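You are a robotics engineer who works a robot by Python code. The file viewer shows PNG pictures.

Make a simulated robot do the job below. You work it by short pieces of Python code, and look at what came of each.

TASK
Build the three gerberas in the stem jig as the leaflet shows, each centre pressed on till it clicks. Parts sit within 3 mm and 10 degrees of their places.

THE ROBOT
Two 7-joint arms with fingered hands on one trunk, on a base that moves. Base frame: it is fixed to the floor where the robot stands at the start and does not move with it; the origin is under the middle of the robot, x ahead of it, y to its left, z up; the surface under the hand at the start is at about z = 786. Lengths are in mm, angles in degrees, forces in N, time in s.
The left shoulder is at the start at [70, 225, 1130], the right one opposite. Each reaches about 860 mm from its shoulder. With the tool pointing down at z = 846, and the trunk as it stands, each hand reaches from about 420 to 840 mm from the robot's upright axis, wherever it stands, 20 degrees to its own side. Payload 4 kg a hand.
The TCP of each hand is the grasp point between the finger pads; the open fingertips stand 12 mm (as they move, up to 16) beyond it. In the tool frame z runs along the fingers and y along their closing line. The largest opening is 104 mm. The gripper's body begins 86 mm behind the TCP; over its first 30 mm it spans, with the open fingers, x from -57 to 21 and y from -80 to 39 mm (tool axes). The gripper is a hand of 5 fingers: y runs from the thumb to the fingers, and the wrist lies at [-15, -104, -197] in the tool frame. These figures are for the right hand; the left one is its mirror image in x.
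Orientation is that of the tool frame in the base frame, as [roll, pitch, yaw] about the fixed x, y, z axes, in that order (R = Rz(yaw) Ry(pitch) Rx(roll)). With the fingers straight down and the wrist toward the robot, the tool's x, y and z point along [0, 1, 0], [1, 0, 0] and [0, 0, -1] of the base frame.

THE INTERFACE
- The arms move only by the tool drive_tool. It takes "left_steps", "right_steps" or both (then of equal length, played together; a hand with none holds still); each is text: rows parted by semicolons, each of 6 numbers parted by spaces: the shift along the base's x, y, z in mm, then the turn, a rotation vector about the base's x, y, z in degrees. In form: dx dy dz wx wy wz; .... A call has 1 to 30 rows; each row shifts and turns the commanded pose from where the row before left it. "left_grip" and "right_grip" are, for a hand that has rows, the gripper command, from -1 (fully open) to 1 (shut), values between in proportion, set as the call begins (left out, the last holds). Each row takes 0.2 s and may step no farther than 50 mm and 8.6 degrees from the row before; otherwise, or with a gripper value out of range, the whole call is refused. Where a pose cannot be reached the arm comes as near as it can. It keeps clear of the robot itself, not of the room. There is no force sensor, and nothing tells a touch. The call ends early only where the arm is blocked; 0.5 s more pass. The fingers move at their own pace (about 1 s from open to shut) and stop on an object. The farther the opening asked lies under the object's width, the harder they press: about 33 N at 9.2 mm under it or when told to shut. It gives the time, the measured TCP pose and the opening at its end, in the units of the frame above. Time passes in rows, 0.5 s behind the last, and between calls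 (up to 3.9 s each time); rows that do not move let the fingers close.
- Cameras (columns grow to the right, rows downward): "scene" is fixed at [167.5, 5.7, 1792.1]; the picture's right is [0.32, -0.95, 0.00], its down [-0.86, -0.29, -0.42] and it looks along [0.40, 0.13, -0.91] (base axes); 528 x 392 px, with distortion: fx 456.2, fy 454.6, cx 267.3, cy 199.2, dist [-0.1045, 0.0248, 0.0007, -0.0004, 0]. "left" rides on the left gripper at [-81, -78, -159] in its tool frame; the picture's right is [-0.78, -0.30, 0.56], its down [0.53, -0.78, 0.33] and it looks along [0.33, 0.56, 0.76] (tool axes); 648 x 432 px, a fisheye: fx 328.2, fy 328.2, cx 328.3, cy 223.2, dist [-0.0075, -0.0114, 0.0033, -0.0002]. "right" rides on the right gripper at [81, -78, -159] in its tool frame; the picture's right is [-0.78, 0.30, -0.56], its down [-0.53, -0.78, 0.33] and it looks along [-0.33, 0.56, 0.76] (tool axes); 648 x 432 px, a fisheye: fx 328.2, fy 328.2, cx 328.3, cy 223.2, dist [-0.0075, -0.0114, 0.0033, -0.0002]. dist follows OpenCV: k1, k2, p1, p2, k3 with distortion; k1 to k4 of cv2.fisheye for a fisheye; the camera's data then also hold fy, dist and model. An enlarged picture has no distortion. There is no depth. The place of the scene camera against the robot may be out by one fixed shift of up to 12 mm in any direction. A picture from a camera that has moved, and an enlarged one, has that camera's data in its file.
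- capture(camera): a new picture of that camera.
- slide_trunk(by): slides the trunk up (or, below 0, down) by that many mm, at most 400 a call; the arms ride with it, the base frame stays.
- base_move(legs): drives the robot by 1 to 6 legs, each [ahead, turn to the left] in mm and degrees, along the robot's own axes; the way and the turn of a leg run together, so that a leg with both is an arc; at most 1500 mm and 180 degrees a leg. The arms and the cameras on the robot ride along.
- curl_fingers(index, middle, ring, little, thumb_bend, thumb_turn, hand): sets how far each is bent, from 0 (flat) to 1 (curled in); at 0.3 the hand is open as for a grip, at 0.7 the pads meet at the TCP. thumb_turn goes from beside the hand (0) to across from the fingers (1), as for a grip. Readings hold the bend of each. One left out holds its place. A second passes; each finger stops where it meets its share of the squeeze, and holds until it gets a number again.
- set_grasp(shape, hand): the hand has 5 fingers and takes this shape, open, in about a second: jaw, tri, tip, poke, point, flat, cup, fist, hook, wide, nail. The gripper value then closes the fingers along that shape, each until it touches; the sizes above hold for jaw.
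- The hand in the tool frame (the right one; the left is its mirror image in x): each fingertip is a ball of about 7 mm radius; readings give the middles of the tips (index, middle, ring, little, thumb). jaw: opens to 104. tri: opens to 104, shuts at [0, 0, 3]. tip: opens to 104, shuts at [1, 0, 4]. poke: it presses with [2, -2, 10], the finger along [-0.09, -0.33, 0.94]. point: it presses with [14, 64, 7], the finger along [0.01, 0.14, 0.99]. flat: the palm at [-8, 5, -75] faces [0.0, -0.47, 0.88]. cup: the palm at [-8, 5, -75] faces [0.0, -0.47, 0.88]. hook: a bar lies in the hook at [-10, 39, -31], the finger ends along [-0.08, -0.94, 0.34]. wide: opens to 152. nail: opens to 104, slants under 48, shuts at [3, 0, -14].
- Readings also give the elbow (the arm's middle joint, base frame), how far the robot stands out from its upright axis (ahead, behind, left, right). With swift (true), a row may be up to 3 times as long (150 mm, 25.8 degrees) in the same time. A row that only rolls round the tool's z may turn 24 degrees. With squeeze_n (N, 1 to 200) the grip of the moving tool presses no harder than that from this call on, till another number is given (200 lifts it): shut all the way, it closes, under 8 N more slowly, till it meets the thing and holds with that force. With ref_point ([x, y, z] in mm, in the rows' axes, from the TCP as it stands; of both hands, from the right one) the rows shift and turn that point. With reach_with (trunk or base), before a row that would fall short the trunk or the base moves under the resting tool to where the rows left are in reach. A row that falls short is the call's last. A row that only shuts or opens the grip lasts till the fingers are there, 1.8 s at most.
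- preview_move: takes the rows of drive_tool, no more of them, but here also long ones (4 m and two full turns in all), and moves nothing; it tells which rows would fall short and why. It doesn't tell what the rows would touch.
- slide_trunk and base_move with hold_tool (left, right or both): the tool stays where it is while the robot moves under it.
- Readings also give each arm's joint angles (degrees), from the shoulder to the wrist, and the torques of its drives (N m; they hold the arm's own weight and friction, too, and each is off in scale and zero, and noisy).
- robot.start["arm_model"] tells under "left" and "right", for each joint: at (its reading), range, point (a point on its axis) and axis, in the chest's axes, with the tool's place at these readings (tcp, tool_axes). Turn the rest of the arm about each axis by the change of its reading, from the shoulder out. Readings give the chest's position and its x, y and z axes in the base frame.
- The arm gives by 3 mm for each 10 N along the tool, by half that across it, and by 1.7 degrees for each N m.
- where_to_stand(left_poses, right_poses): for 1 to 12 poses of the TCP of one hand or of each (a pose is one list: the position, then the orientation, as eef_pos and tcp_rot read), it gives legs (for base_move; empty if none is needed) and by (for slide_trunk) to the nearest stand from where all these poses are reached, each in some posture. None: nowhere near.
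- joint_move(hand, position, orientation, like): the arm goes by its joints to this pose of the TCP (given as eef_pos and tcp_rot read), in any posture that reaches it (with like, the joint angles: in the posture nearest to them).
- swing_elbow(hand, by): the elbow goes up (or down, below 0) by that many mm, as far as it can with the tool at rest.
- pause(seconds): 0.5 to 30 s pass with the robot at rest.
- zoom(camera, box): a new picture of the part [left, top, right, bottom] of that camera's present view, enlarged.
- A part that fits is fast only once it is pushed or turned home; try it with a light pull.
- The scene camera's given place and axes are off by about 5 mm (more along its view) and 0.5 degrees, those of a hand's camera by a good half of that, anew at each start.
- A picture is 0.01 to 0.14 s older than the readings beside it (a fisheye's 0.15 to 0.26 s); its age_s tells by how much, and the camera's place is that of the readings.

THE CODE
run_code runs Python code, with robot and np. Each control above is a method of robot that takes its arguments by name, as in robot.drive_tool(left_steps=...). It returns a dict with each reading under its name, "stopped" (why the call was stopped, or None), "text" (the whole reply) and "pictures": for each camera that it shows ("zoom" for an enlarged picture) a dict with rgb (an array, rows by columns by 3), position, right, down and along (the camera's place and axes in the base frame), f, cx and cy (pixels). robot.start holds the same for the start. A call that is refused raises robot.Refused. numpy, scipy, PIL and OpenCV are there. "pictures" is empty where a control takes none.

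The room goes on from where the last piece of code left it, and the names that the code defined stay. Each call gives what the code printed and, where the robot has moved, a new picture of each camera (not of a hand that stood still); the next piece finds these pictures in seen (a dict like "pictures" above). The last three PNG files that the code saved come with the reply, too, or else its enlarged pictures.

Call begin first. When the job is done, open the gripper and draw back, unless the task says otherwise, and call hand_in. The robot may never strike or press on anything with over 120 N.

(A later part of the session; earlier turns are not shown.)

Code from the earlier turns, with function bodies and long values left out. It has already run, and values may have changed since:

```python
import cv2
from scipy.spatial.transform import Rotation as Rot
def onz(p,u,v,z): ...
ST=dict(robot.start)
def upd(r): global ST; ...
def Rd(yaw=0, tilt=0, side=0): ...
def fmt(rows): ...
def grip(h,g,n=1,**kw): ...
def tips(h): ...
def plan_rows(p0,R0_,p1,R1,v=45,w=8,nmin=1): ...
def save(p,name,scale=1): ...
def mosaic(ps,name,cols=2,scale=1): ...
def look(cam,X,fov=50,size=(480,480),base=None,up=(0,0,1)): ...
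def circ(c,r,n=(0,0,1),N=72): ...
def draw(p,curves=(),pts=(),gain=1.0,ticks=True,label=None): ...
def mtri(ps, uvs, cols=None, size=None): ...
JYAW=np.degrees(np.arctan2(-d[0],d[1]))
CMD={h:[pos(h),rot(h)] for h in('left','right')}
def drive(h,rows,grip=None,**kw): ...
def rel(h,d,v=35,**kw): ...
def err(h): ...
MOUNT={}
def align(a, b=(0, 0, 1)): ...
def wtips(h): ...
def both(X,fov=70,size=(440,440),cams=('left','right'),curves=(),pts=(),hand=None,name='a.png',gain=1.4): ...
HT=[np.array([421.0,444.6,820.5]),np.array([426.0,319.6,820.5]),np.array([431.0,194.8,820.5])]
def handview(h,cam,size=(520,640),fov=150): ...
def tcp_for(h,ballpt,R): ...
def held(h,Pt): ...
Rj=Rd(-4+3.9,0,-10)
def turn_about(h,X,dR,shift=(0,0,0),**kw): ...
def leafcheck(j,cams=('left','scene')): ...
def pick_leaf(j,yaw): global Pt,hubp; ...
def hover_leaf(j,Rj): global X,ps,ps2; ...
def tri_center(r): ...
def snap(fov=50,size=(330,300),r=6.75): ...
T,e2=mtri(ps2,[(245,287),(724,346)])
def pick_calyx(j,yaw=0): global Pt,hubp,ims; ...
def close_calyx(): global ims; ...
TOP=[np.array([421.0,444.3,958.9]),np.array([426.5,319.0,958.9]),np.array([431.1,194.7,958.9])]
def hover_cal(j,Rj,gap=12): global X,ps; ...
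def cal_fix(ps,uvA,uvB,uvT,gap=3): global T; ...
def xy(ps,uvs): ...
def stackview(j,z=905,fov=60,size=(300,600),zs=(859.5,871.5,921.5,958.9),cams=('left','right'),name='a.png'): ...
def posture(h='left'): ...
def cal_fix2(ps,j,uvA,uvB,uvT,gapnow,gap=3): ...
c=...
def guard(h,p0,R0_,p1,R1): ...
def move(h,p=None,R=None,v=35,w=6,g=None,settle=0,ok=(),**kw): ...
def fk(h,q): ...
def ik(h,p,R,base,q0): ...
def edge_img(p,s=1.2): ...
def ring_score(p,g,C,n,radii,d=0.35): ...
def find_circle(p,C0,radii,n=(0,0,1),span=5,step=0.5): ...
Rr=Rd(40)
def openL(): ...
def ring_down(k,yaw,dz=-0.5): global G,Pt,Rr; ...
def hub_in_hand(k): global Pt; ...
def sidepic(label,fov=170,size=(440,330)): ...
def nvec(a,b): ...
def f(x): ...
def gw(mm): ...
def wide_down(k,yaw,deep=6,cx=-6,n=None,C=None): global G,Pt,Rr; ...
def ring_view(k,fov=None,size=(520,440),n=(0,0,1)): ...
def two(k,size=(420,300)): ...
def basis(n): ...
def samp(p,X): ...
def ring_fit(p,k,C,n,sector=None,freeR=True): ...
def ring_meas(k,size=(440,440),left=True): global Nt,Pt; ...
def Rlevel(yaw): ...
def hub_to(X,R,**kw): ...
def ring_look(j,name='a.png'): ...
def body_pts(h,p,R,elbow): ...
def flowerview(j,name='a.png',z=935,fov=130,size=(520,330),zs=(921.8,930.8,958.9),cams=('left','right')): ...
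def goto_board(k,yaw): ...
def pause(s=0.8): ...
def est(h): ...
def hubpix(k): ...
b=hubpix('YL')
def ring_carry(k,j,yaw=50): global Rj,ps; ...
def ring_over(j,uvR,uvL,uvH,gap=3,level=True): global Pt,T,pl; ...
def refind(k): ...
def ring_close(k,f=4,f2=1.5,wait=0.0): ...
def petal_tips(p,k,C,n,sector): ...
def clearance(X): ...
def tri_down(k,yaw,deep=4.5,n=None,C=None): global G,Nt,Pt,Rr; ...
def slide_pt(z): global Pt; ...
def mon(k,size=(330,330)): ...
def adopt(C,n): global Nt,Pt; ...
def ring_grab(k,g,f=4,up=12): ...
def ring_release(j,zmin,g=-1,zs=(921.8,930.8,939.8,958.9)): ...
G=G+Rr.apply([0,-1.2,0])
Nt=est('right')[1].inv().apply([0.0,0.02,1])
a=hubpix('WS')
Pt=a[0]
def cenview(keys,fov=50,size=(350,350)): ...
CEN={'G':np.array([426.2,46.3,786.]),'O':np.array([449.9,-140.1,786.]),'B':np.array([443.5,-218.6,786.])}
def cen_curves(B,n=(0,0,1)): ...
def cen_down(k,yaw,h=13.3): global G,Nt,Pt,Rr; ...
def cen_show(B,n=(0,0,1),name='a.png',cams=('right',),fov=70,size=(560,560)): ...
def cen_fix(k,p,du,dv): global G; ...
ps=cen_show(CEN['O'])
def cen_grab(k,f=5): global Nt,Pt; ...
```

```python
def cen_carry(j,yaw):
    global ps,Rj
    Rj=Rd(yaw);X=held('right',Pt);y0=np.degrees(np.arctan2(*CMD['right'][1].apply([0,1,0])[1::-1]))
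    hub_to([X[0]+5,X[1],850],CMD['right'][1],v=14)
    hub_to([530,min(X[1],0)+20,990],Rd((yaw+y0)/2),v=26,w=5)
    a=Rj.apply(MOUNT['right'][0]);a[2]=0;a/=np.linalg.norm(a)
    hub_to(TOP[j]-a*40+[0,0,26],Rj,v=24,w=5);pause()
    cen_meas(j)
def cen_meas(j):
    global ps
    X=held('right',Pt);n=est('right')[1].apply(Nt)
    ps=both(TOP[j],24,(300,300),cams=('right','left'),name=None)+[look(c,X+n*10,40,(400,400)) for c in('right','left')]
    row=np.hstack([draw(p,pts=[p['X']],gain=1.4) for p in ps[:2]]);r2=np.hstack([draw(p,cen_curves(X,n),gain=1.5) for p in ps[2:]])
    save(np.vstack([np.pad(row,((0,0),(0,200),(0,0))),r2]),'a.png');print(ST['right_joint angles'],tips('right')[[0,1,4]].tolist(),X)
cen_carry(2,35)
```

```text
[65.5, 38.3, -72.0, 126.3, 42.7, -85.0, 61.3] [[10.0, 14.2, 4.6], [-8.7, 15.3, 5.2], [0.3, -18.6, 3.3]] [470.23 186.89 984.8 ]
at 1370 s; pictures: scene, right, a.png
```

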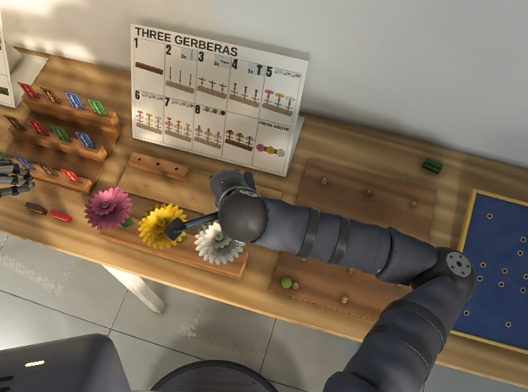

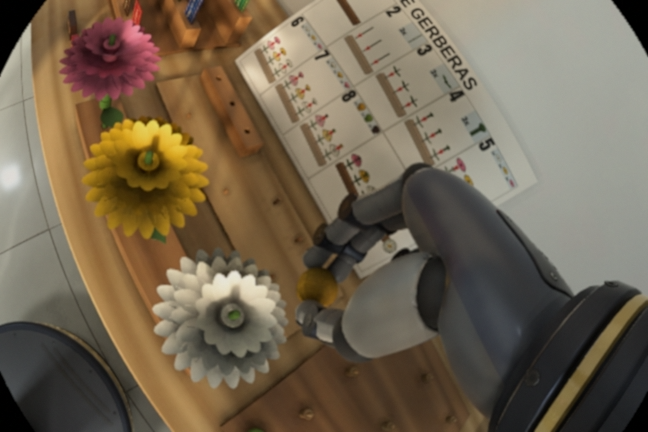

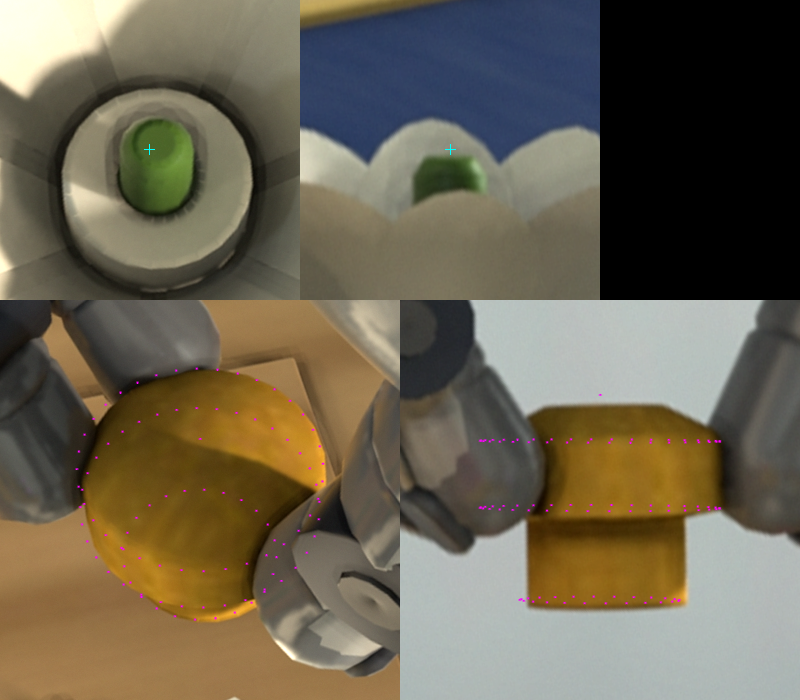

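```python
def cen_curves(B,n=(0,0,1)):
    B=np.array(B,float);n=np.array(n,float)
    return [circ(B,8,n,24),circ(B+n*9,12,n,36),circ(B+n*16.5,12,n,36),circ(B+n*20,6,n,16)]
def cen_over(j,tR,tL,nR,nL,gap=3,n=None):
    global T,Pt,Nt
    T,e=mtri(ps[:2],[tR,tL]);A,e2=mtri(ps[2:],[(nR[0],nR[1]-300),(nL[0],nL[1]-300)]);pe,Re=est('right');print('tip',T,e,'neck',A,A-held('right',Pt),e2)
    Pt=Re.inv().apply(A-pe);R=CMD['right'][1]
    if n is not None:
        n=np.array(n,float)/np.linalg.norm(n);Nt=Re.inv().apply(n);R=align((0,0,1),n)*R
    off=pe-CMD['right'][0];p0,R0_=CMD['right']
    p1=T+[0,0,13]-off-R.apply(Pt);p2=T+[0,0,gap]-off-R.apply(Pt)
    assert not guard('right',p0,R0_,p2,R)
    drive('right',plan_rows(p0,R0_,p1,R,14,2)+[[0]*6]+plan_rows(p1,R,p2,R,5)+[[0]*6]);pause(0.5)
    return cen_look(j)
def cen_look(j,name='a.png'):
    X=held('right',Pt);n=est('right')[1].apply(Nt)
    pl=[look('left',X+[0,0,3],50,(500,500)),look('right',X+[0,0,3],50,(500,500))]
    save(np.hstack([draw(p,cen_curves(X,n),[T],gain=1.4) for p in pl]),name);print('neck-tip',X-T,err('right'),tips('right')[[0,1,4]].tolist())
    return pl
pl=cen_over(2,(155,139),(450,158),(208,554),(607,605))
```

```text
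tip [431.75 193.92 958.23] [0.36 0.36] neck [470.02 185.9  984.29] [-0.21 -0.98 -0.51] [0.18 0.18]
neck-tip [0.03 0.28 2.93] [ 0.02  0.65 -0.16  0.12 -0.09 -0.15] [[9.1, 15.1, 4.5], [-8.7, 15.3, 5.2], [1.2, -17.8, 3.5]]
at 1373 s; pictures: scene, right, a.png
```

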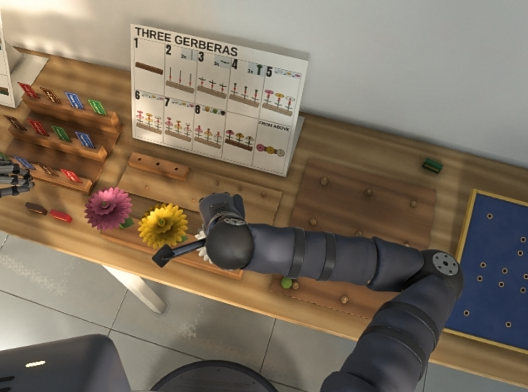

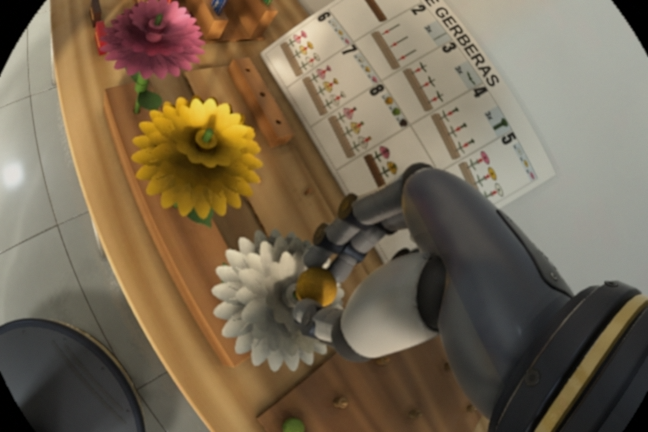

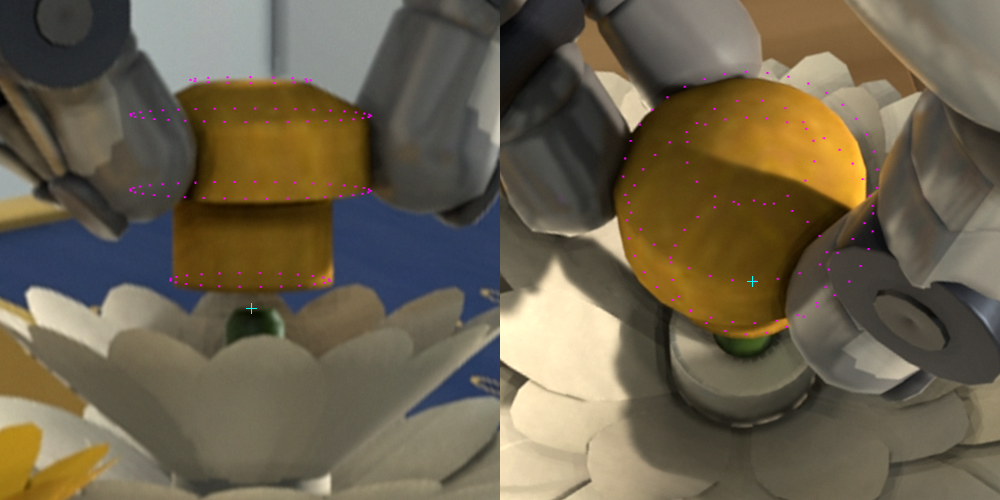

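```python
rel('right',(0,0.2,-8),v=1.6,settle=1);pause(0.5);pl=cen_look(2)
```

```text
neck-tip [-0.2   0.17 -5.39] [-0.41 -0.39 -0.6   0.09 -0.07 -0.1 ] [[8.7, 14.5, 4.3], [-8.7, 15.3, 5.2], [-0.3, -18.1, 3.5]]
at 1375 s; pictures: scene, right, a.png
```

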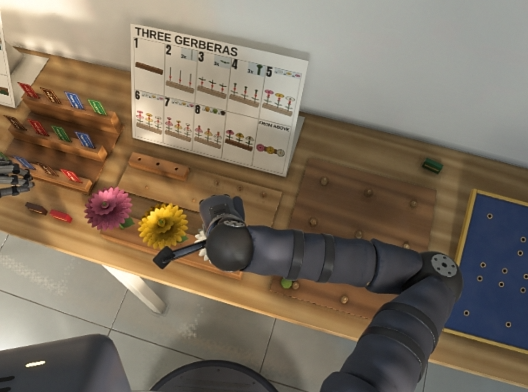

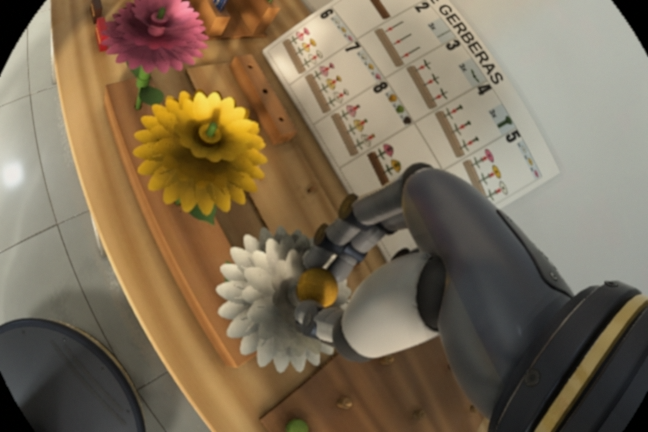

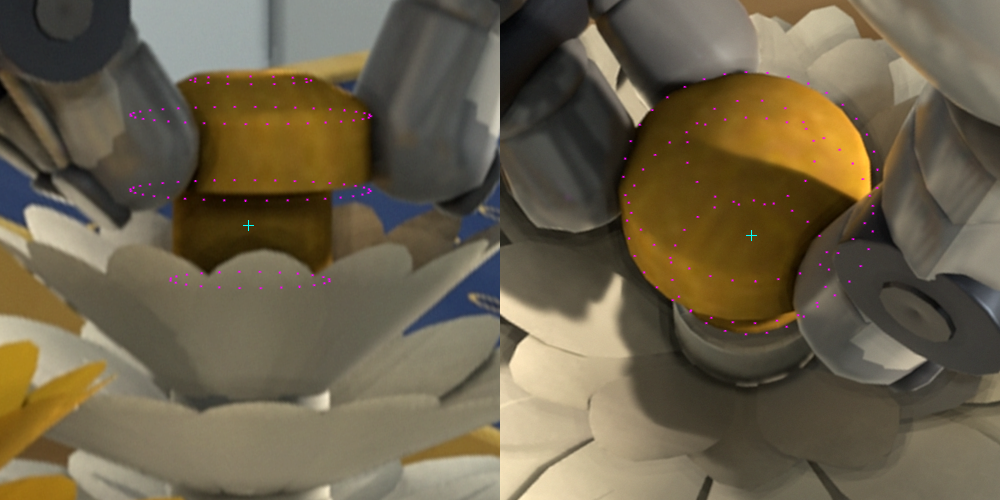

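```python
rel('right',(0,0,-2.5),v=1.3,settle=1);pause(0.5);pl=cen_look(2);print(ST['right_joint torques'] if 'right_joint torques' in ST else [k for k in ST])
```

```text
neck-tip [-0.46  0.16 -7.44] [-0.56 -0.13  0.63  0.06 -0.05 -0.07] [[8.7, 14.5, 4.3], [-8.7, 15.3, 5.2], [-0.3, -18.1, 3.5]]
[9.88, 1.83, 5.09, 1.77, -0.67, 0.36, -0.06]
at 1376 s; pictures: scene, a.png
```

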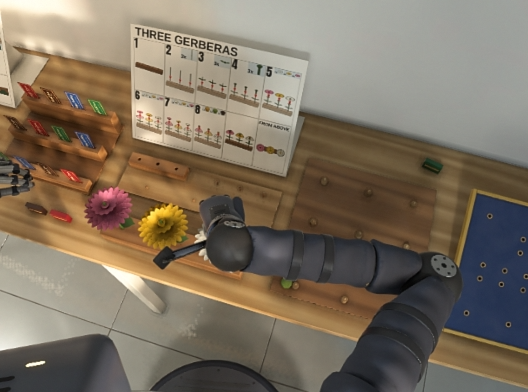

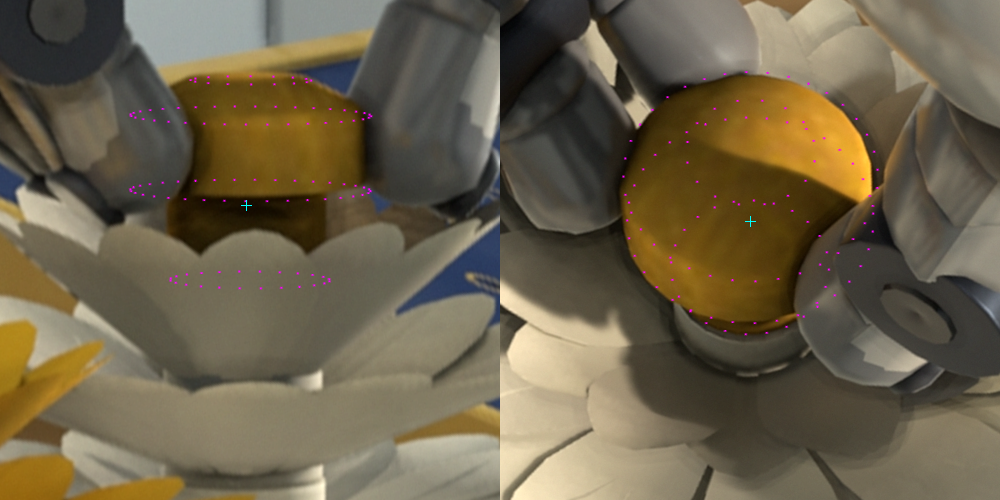

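```python
rel('right',(0,0,-3),v=1.5,settle=1);pause(0.5);pl=cen_look(2);print(ST['right_joint torques'])
```

```text
neck-tip [-0.08 -0.51 -9.13] [ 0.17 -0.41  0.85 -0.02 -0.07 -0.05] [[8.8, 15.3, 3.6], [-8.7, 15.3, 5.2], [-0.2, -16.8, 2.8]]
[9.08, 1.52, 4.42, 1.43, -0.51, 0.24, -0.09]
at 1377 s; pictures: scene, a.png
```

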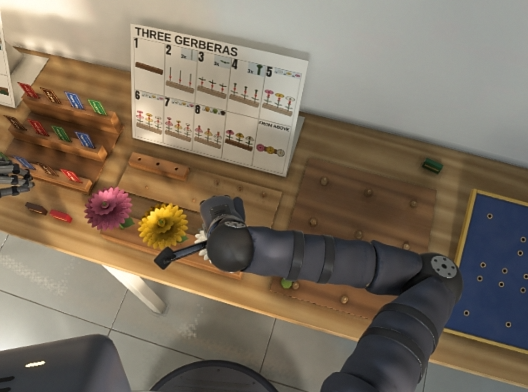

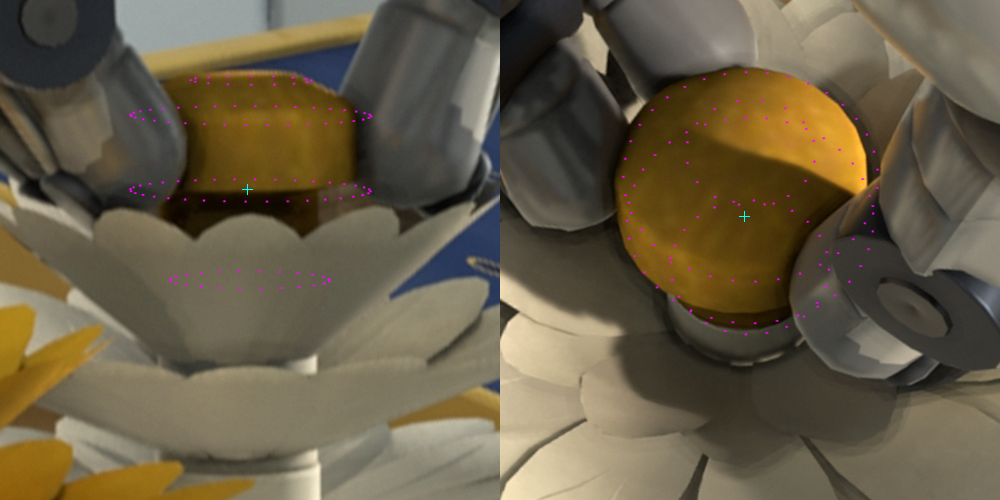

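```python
rel('right',(0,0,1.5),v=1.5);grip('right',1-2*32/104,squeeze_n=200);print(tips('right')[[0,1,4]].tolist())
rel('right',(0,0,16),v=5);rel('right',(0,0,20),v=15);pause(0.6)
def topview(j,B=None,name='a.png'):
    B=np.array([T[0],T[1],948.8]) if B is None else B
    q=[look('left',B+[0,0,2],50,(500,500)),look('right',B+[0,0,6],50,(500,500))]
    save(np.hstack([draw(p,cen_curves(B)+[circ(B-[0,0,9],8,N=24),circ(B-[0,0,18],8,N=24)],gain=1.4) for p in q]),name);return q
q0=topview(2)
```

```text
[[9.0, 22.9, 4.0], [-8.4, 25.1, 3.5], [1.4, -23.2, 2.1]]
at 1382 s; pictures: scene, right, a.png
```

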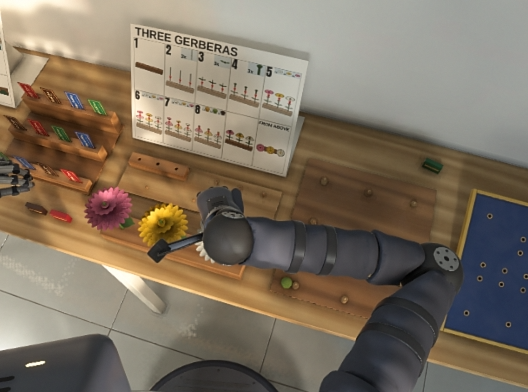

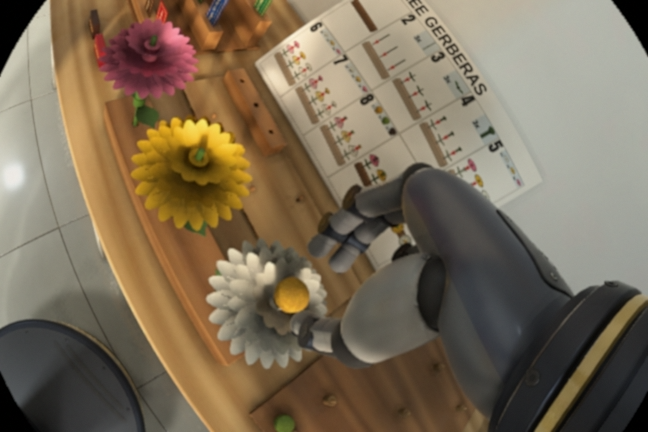

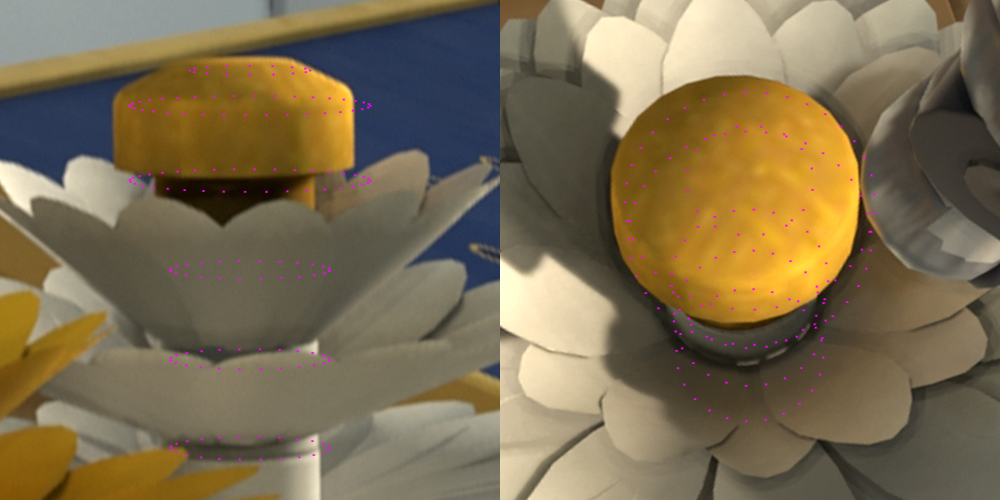

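```python
H2,e=mtri(q0,[(234,61),(736,164)]);print(H2,e)
rel('right',(0,0,15),v=15)
upd(robot.set_grasp(shape='poke',hand='right'));drive('right',[[0]*6],None,squeeze_n=200);pause(0.5);print(tips('right').tolist(),ST['right_bend'])
print(wtips('right'))
ps=both(wtips('right')[0],120,(450,450),pts=list(wtips('right')))
```

```text
[433.07 194.92 969.75] [0.06 0.06]
[[1.9, 0.5, 3.3], [-9.3, -3.8, -46.6], [-24.8, -6.7, -54.8], [-36.9, -9.3, -62.5], [6.4, -2.7, -41.4]] [0.71, 0.93, 0.95, 0.96, 1.0, 1.0]
[[ 430.74  196.83 1014.97]
 [ 433.42  184.98 1064.84]
 [ 439.84  170.56 1073.  ]
 [ 444.57  159.1  1080.67]
 [ 425.4   198.53 1059.66]]
at 1386 s; pictures: scene, right, a.png
```

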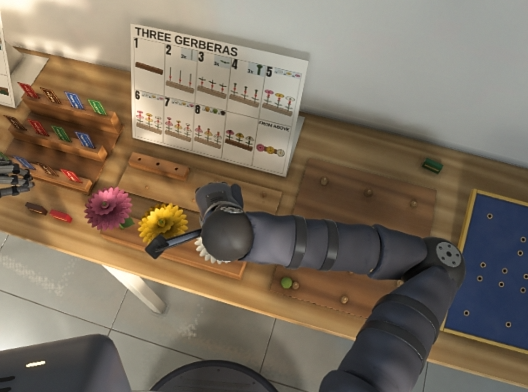

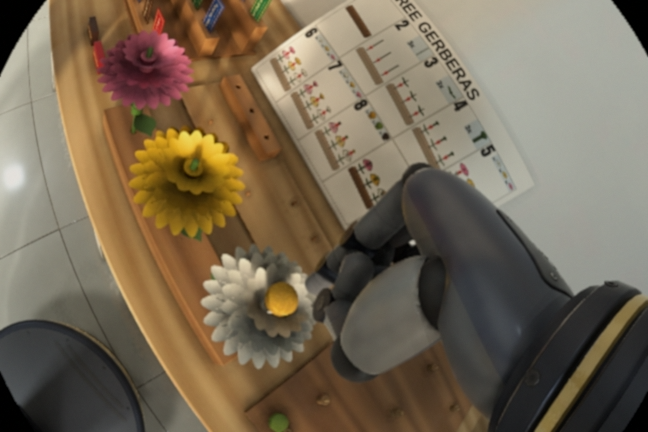

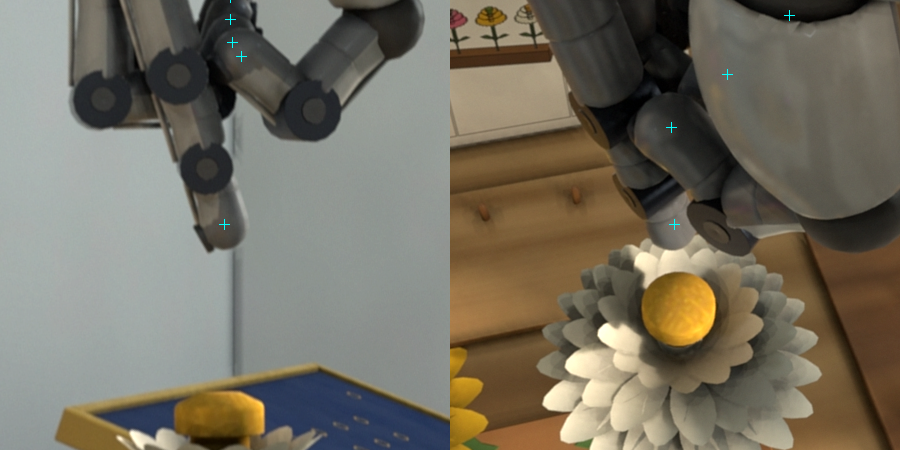

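```python
def poke_to(Hc,gap=4):
    R=CMD['right'][1];b=tips('right')[0];off=est('right')[0]-CMD['right'][0]
    p=np.array(Hc)+[0,0,7+gap]-R.apply(b+[0,1.2,0])-off
    q=CMD['right'][0];move('right',[p[0],p[1],max(q[2],p[2]+12)],v=20);move('right',p+[0,0,10],v=12);move('right',p,v=4,settle=1);pause(0.6)
def pview(Hc,size=(330,400)):
    p=look('left',np.array(Hc)-[0,0,8],40,size);B=np.array([Hc[0],Hc[1],948.8])
    return draw(p,cen_curves(B)+[circ(B-[0,0,9],8,N=24)],gain=1.4)
def press(d,v=1.5):
    drive('right',plan_rows(np.zeros(3),Rot.identity(),np.array([0,0,-d]),Rot.identity(),v)+[[0]*6]*2)
    print('cmd z',round(CMD['right'][0][2],1),'err',err('right'),'tip',tips('right')[0],'tq',ST['right_joint torques'])
poke_to(H2);ims=[pview(H2)];print(ST['right_joint torques'],CMD['right'][0])
press(7);ims.append(pview(H2));mosaic(ims,'a.png',2)
```

```text
[9.95, 1.88, 5.06, 1.45, -0.66, 0.33, -0.06] [432.62 192.   984.31]
cmd z 977.3 err [ 0.48  1.1   2.79  0.22 -0.11 -0.02] tip [2.1 0.1 3.6] tq [8.17, 2.16, 2.94, 0.84, -0.12, 0.0, -0.14]
at 1391 s; pictures: scene, right, a.png
```

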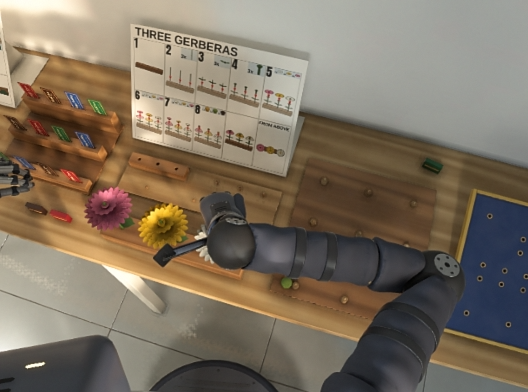

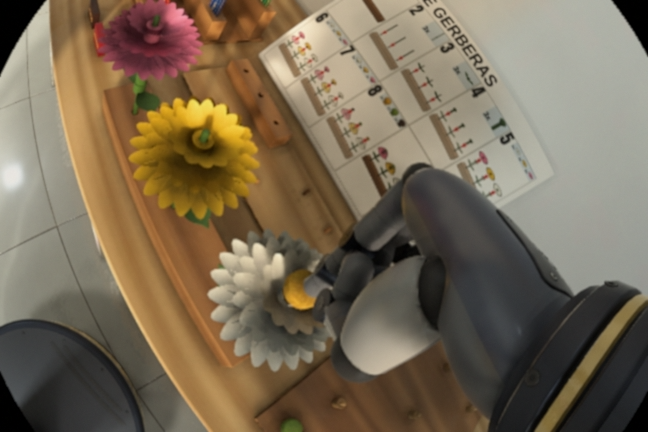

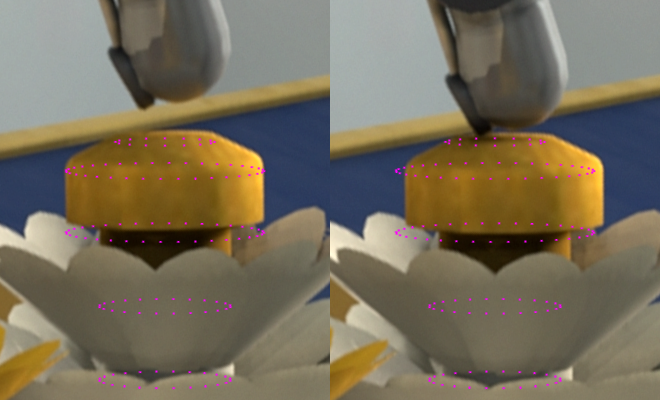

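```python
press(3);ims.append(pview(H2));press(3);ims.append(pview(H2));mosaic(ims,'a.png',4)
```

```text
cmd z 974.3 err [-0.32  1.1   6.59  0.39 -0.36  0.08] tip [2.1 0.1 3.6] tq [6.16, 2.71, 0.93, 0.13, 0.44, -0.41, -0.24]
resync right [432.62 192.   971.31] [431.  193.1 980.6] t: 1393.0
left_eef_pos: [400.7, 618.5, 966.1]
left_tcp_rot: [131.8, -0.1, 42.1]
left_opening: 11.2
left_shape: tri
left_bend: [0.66, 0.66, 0.95, 0.96, 0.66, 1.0]
left_fingertips: [[-7.8, 12.0, 4.5], [
cmd z 980.6 err [0. 0. 0. 0. 0. 0.] tip [ 1.8 -0.9  3.3] tq [4.65, 2.66, -0.7, -0.46, 0.95, -0.8, -0.3]
at 1393 s; pictures: scene, a.png
```

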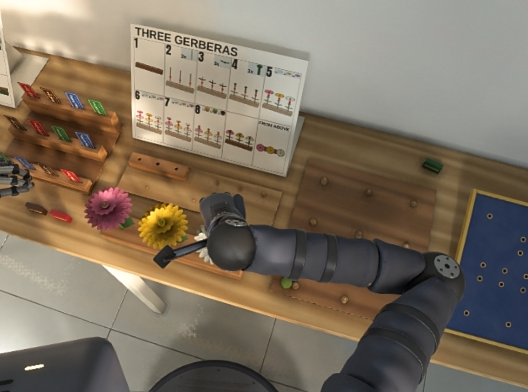

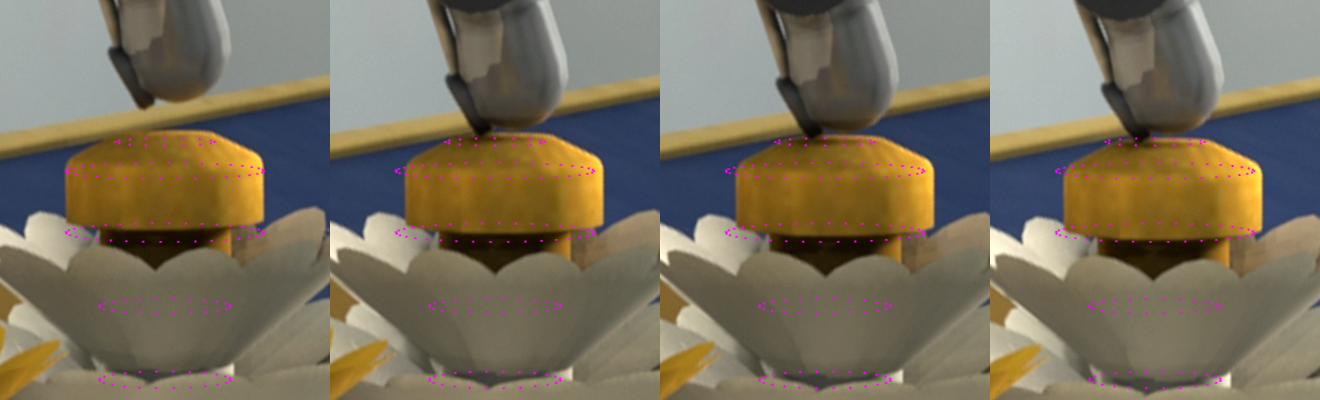

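```python
CMD['right']=[np.array([432.62,192.0,971.31]),Rd(35)]
def rawdrive(rows,**kw):
    rows=np.round(np.array(rows,float),3);r=upd(robot.drive_tool(right_steps=fmt(rows),**kw));p,R=CMD['right']
    for w in rows: p=p+w[:3];R=Rot.from_rotvec(w[3:],degrees=True)*R
    CMD['right']=[p,R]
    if r.get('stopped'): print('STOPPED',r['stopped'])
    return r
def press(d,v=1.5):
    r=rawdrive(plan_rows(np.zeros(3),Rot.identity(),np.array([0,0,-d]),Rot.identity(),v)+[[0]*6]*2)
    print('cmd z',round(CMD['right'][0][2],1),'err',err('right'),'tip',tips('right')[0],'tq',ST['right_joint torques'])
press(-16,3);upd(robot.pause(seconds=0.8));print(err('right'))
ims=[ims[0],ims[3],pview(H2)];mosaic(ims,'a.png',3)
```

```text
cmd z 987.3 err [ 1.08 -0.9   0.89  0.17 -0.25 -0.3 ] tip [1.9 0.5 3.5] tq [10.16, 1.08, 5.05, 1.34, -0.72, 0.39, -0.08]
[ 1.08 -0.7   0.89  0.31 -0.27 -0.3 ]
at 1396 s; pictures: scene, right, a.png
```

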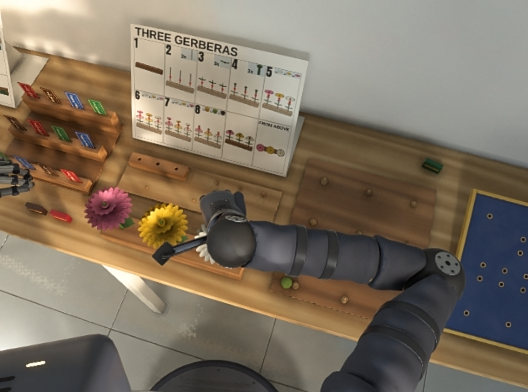

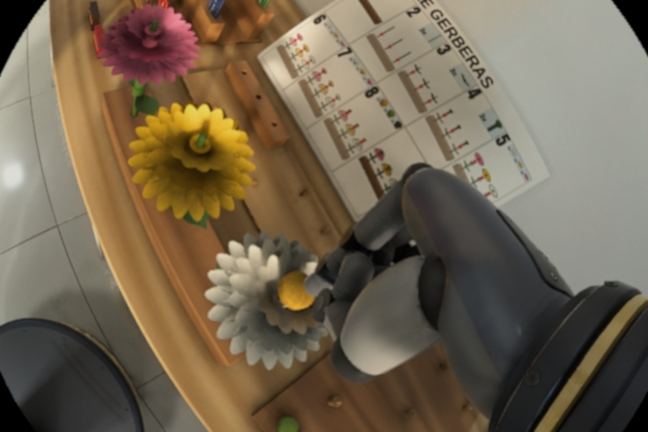

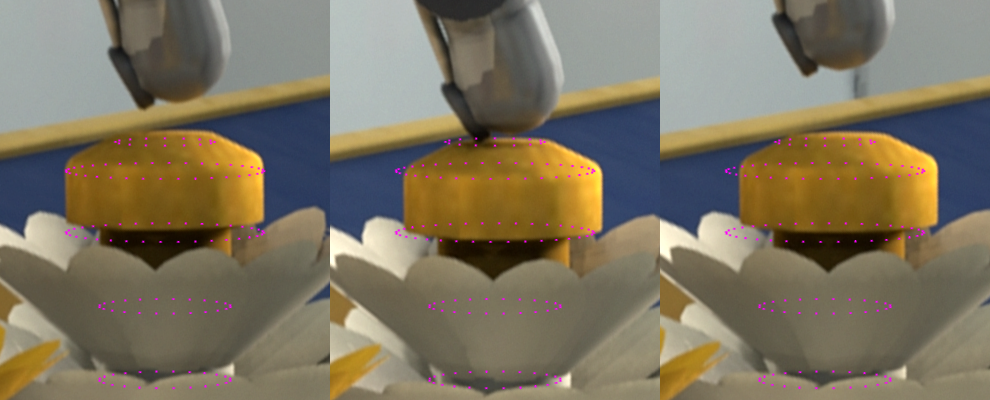

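```python
rel('right',(0,0,25),v=15);upd(robot.set_grasp(shape='tri',hand='right'))
move('right',[480,30,1010],Rd(45));move('right',[480,15,935],Rd(45));pause()
q=look('right',[431,194,951],40,(700,700));save(draw(q,gain=1.6),'a.png');print(q['position'])
```

```text
[ 371.48   18.81 1090.99]
at 1401 s; pictures: scene, right, a.png
```

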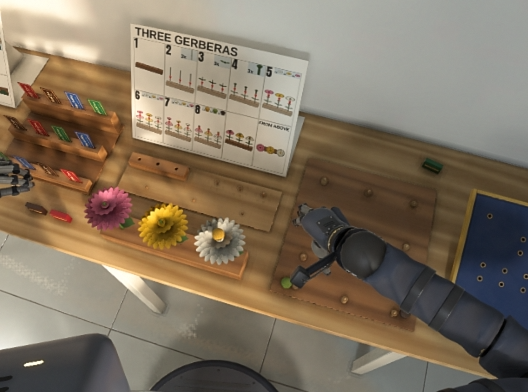

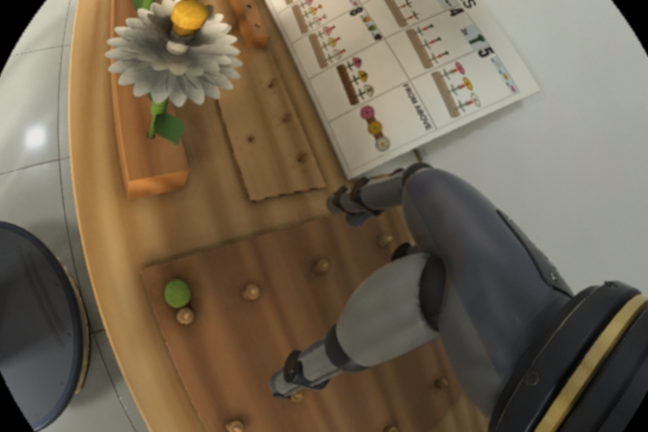

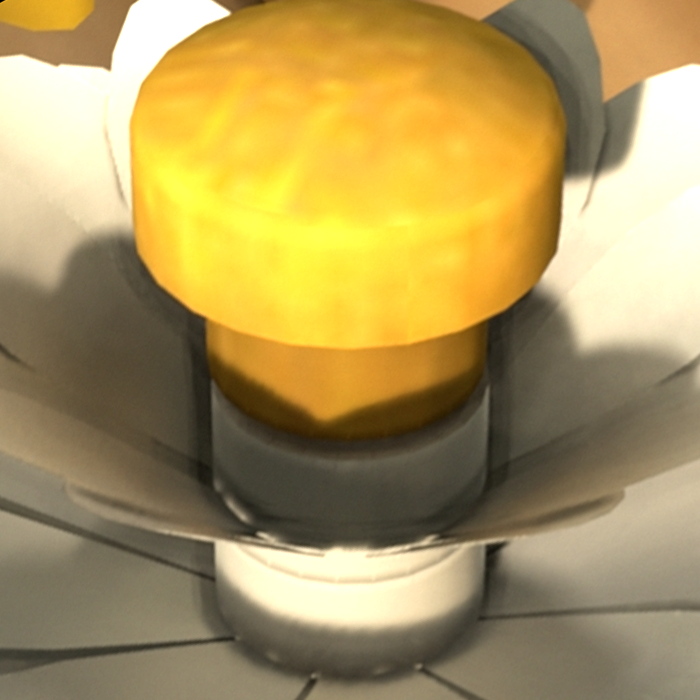

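```python
def top_find(j,guess,name='a.png'):
    q=[look('left',guess-[0,0,8],50,(500,500)),look('right',guess-[0,0,8],50,(500,500))]
    save(np.hstack([draw(p,cen_curves(guess-[0,0,20]),gain=1.4) for p in q]),name);return q
grip('right',1-2*36/104,squeeze_n=200)
move('right',[480,30,1010],Rd(40));move('right',[445,190,1010],Rd(35));move('right',[432,194,998],Rd(35),v=12);pause()
q0=top_find(2,np.array([431.5,194.3,969.8]));print(tips('right')[[0,1,4]].tolist())
```

```text
[[8.7, 25.0, 3.6], [-8.6, 24.7, 4.7], [-0.2, -26.3, 2.5]]
at 1407 s; pictures: scene, right, a.png
```

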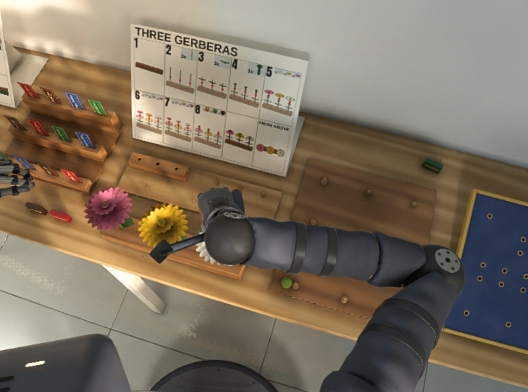

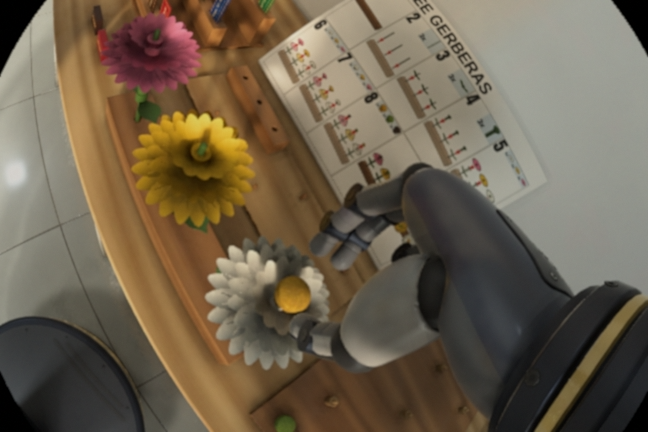

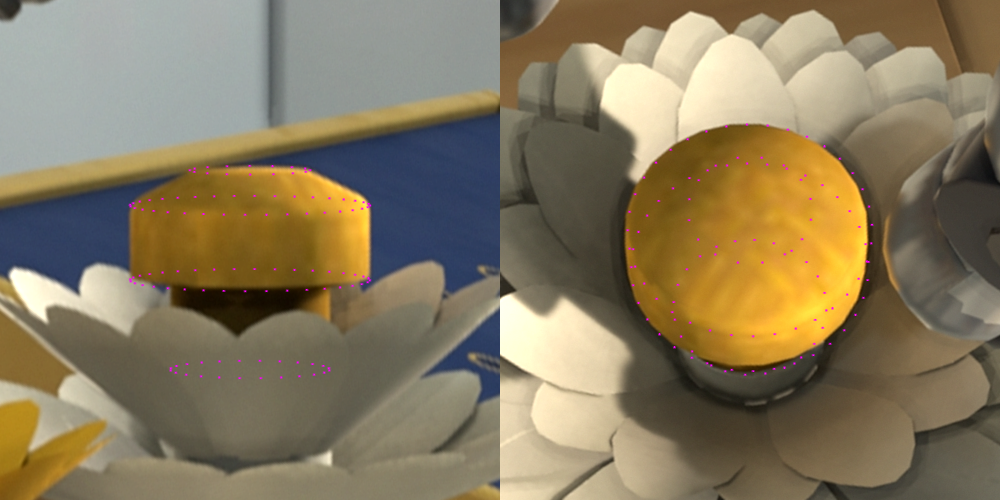

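```python
def top_grip(Hc,yaw,f=5,h=14.5):
    global Pt,Nt
    R=Rd(yaw);B=np.array(Hc)-[0,0,20];G=B+[0,0,h]-R.apply([0.1,-0.3,3.8]);off=est('right')[0]-CMD['right'][0]
    grip('right',1-2*30/104,squeeze_n=200);move('right',G+[0,0,16]-off,R,v=10);pause(0.4);t=tips('right');print(t[[0,1,4]].tolist());assert min(t[0,1],t[1,1])>19.5 and -t[4,1]>20.5
    move('right',G-(est('right')[0]-CMD['right'][0]),R,v=4,settle=1);a=sview(B)
    grip('right',1,squeeze_n=f);upd(robot.pause(seconds=0.6));print(tips('right')[[0,1,4]].tolist())
    pe,Re=est('right');Pt=Re.inv().apply(B-pe);Nt=np.array([0,0,-1.]);return a
def sview(B,size=(260,700)):
    p=look('left',[B[0],B[1],920],48,size);return draw(p,cen_curves(B)+[circ([B[0],B[1],z],8,N=24) for z in (930.8,)],gain=1.4)
H2=np.array([431.5,194.5,969.9]);B2=H2-[0,0,20]
a=top_grip(H2,35);b=sview(B2)
press(-4,1.3);c=sview(B2);mosaic([a,b,c],'a.png',3)
```

```text
Traceback (most recent call last):
  File "code209", line 11, in <module>
    a=top_grip(H2,35);b=sview(B2)
  File "code209", line 4, in top_grip
    grip('right',1-2*30/104,squeeze_n=200);move('right',G+[0,0,16]-off,R,v=10);pause(0.4);t=tips('right');print(t[[0,1,4]].tolist());assert min(t[0,1],t[1,1])>19.5 and -t[4,1]>20.5
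                                                                               ~~~~~^^^^^
  File "code126", line 3, in pause
    r=upd(robot.pause(seconds=s))
          ~~~~~~~~~~~^^^^^^^^^^^
Refused: 0.4 is not a number from 0.5 to 30
at 1409 s; pictures: scene, right
```

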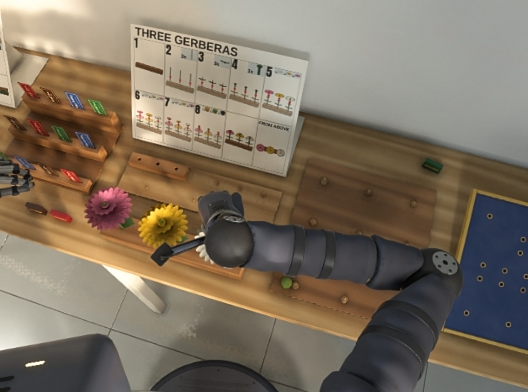

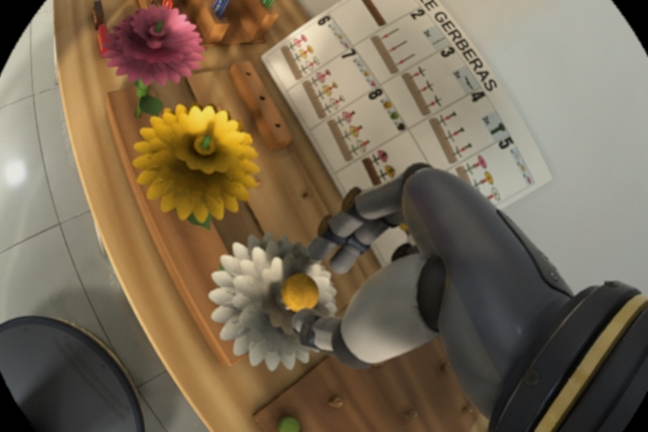

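```python
def top_grip(Hc,yaw,f=5,h=14.5):
    global Pt,Nt
    R=Rd(yaw);B=np.array(Hc)-[0,0,20];G=B+[0,0,h]-R.apply([0.1,-0.3,3.8]);off=est('right')[0]-CMD['right'][0]
    grip('right',1-2*30/104,squeeze_n=200);move('right',G+[0,0,16]-off,R,v=10);pause(0.5);t=tips('right');print(t[[0,1,4]].tolist());assert min(t[0,1],t[1,1])>19.5 and -t[4,1]>20.5
    move('right',G-(est('right')[0]-CMD['right'][0]),R,v=4,settle=1);a=sview(B)
    grip('right',1,squeeze_n=f);upd(robot.pause(seconds=0.6));print(tips('right')[[0,1,4]].tolist())
    pe,Re=est('right');Pt=Re.inv().apply(B-pe);Nt=np.array([0,0,-1.]);return a
a=top_grip(H2,35);b=sview(B2)
press(-4,1.3);c=sview(B2);mosaic([a,b,c],'a.png',3)
```

```text
[[8.3, 22.2, 4.0], [-8.9, 22.1, 4.0], [-0.3, -23.4, 2.9]]
[[9.7, 13.6, 4.2], [-8.5, 17.2, 3.3], [-0.1, -16.7, 3.0]]
cmd z 972.3 err [ 0.86  1.2  -1.4   0.08  0.06 -0.3 ] tip [ 8.1 14.7  4. ] tq [10.08, 1.23, 5.13, 1.55, -0.7, 0.4, -0.07]
at 1414 s; pictures: scene, right, a.png
```

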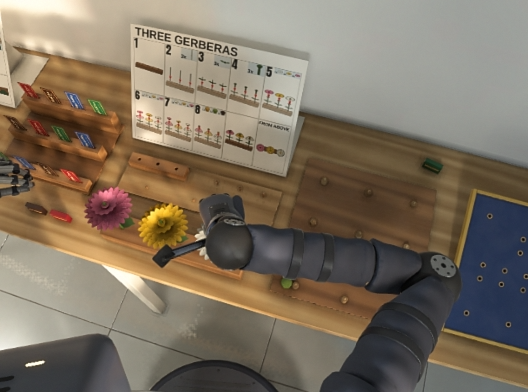

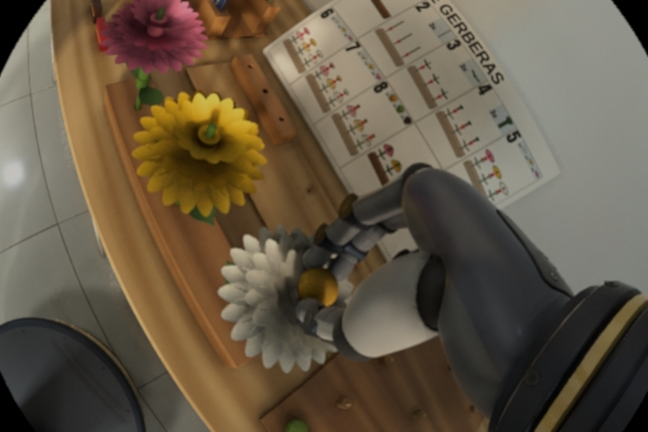

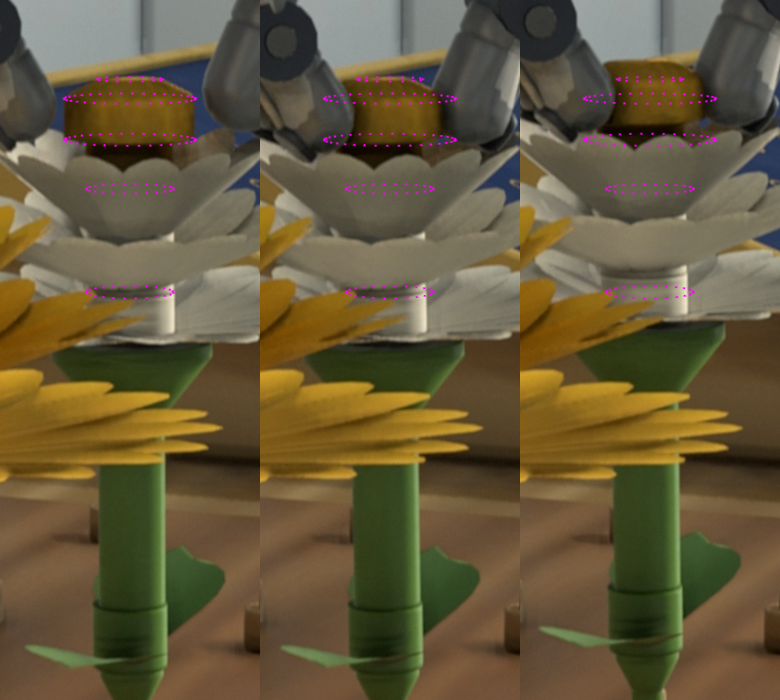

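```python
def leafyaw(j,name='b.png'):
    u=np.array([-np.sin(np.radians(JYAW)),np.cos(np.radians(JYAW)),0])
    LQ=[look('left',HT[j]+[0,0,51]+s*u*46.4,30,(300,300)) for s in(-1,1)]
    return [draw(q,pts=[q['X']],gain=1.4) for q in LQ]
X=held('right',Pt);turn_about('right',X,Rot.from_euler('z',-5.5,degrees=True),shift=(TOP[2][0]-X[0]-0.5,TOP[2][1]-X[1]-0.2,0),v=1.5,w=1.5)
press(4,1.3);upd(robot.pause(seconds=0.5))
save(np.hstack([np.vstack(leafyaw(2)),cv2.resize(sview(np.array([HT[2][0],HT[2][1],949.9])),(223,600))]),'a.png');print(held('right',Pt))
```

```text
cmd z 968.3 err [-0.76  0.24  0.3   0.09  0.05  0.  ] tip [ 8.1 14.7  4. ] tq [9.74, 1.88, 4.75, 1.68, -0.59, 0.22, -0.11]
[430.36 194.35 949.86]
at 1417 s; pictures: scene, right, a.png
```

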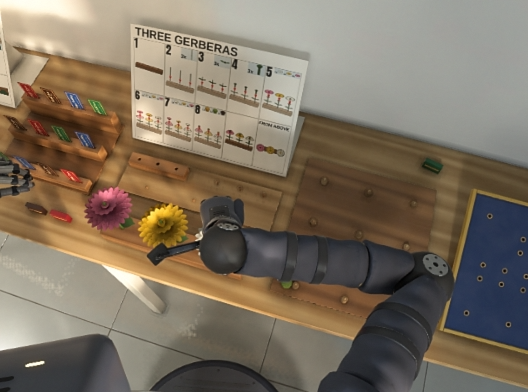

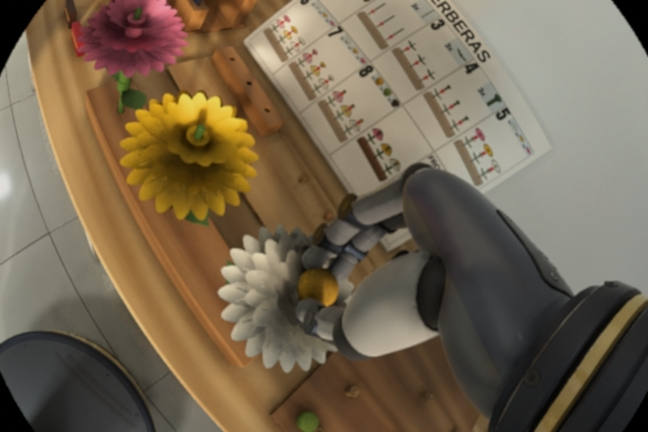

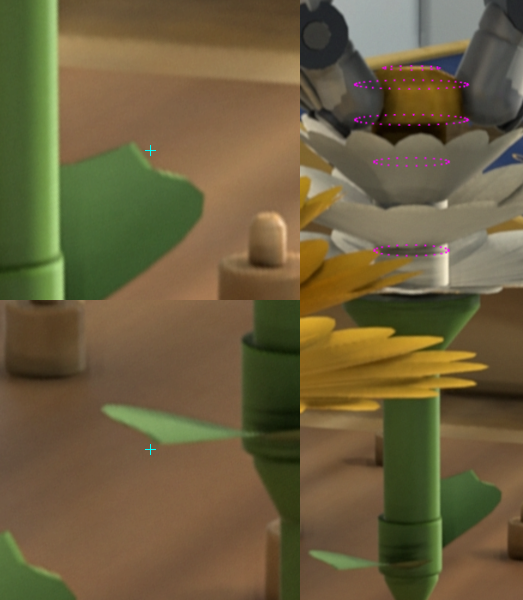

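```python
X=held('right',Pt);turn_about('right',X,Rot.from_euler('z',-1.5,degrees=True),shift=(0.4,0.3,0),v=1.5,w=1.5,settle=1)
def top_release():
    grip('right',1-2*30/104,squeeze_n=200);upd(robot.pause(seconds=0.5));print(tips('right')[[0,1,4]].tolist())
    rel('right',(0,0,16),v=4);rel('right',(0,0,22),v=15);pause(0.6)
top_release();q0=top_find(2,np.array([HT[2][0],HT[2][1],969.9]));save(np.hstack(leafyaw(2)),'b.png')
```

```text
[[8.5, 21.8, 3.2], [-9.6, 22.6, 3.7], [0.0, -22.9, 1.8]]
at 1422 s; pictures: scene, right, a.png, b.png
```

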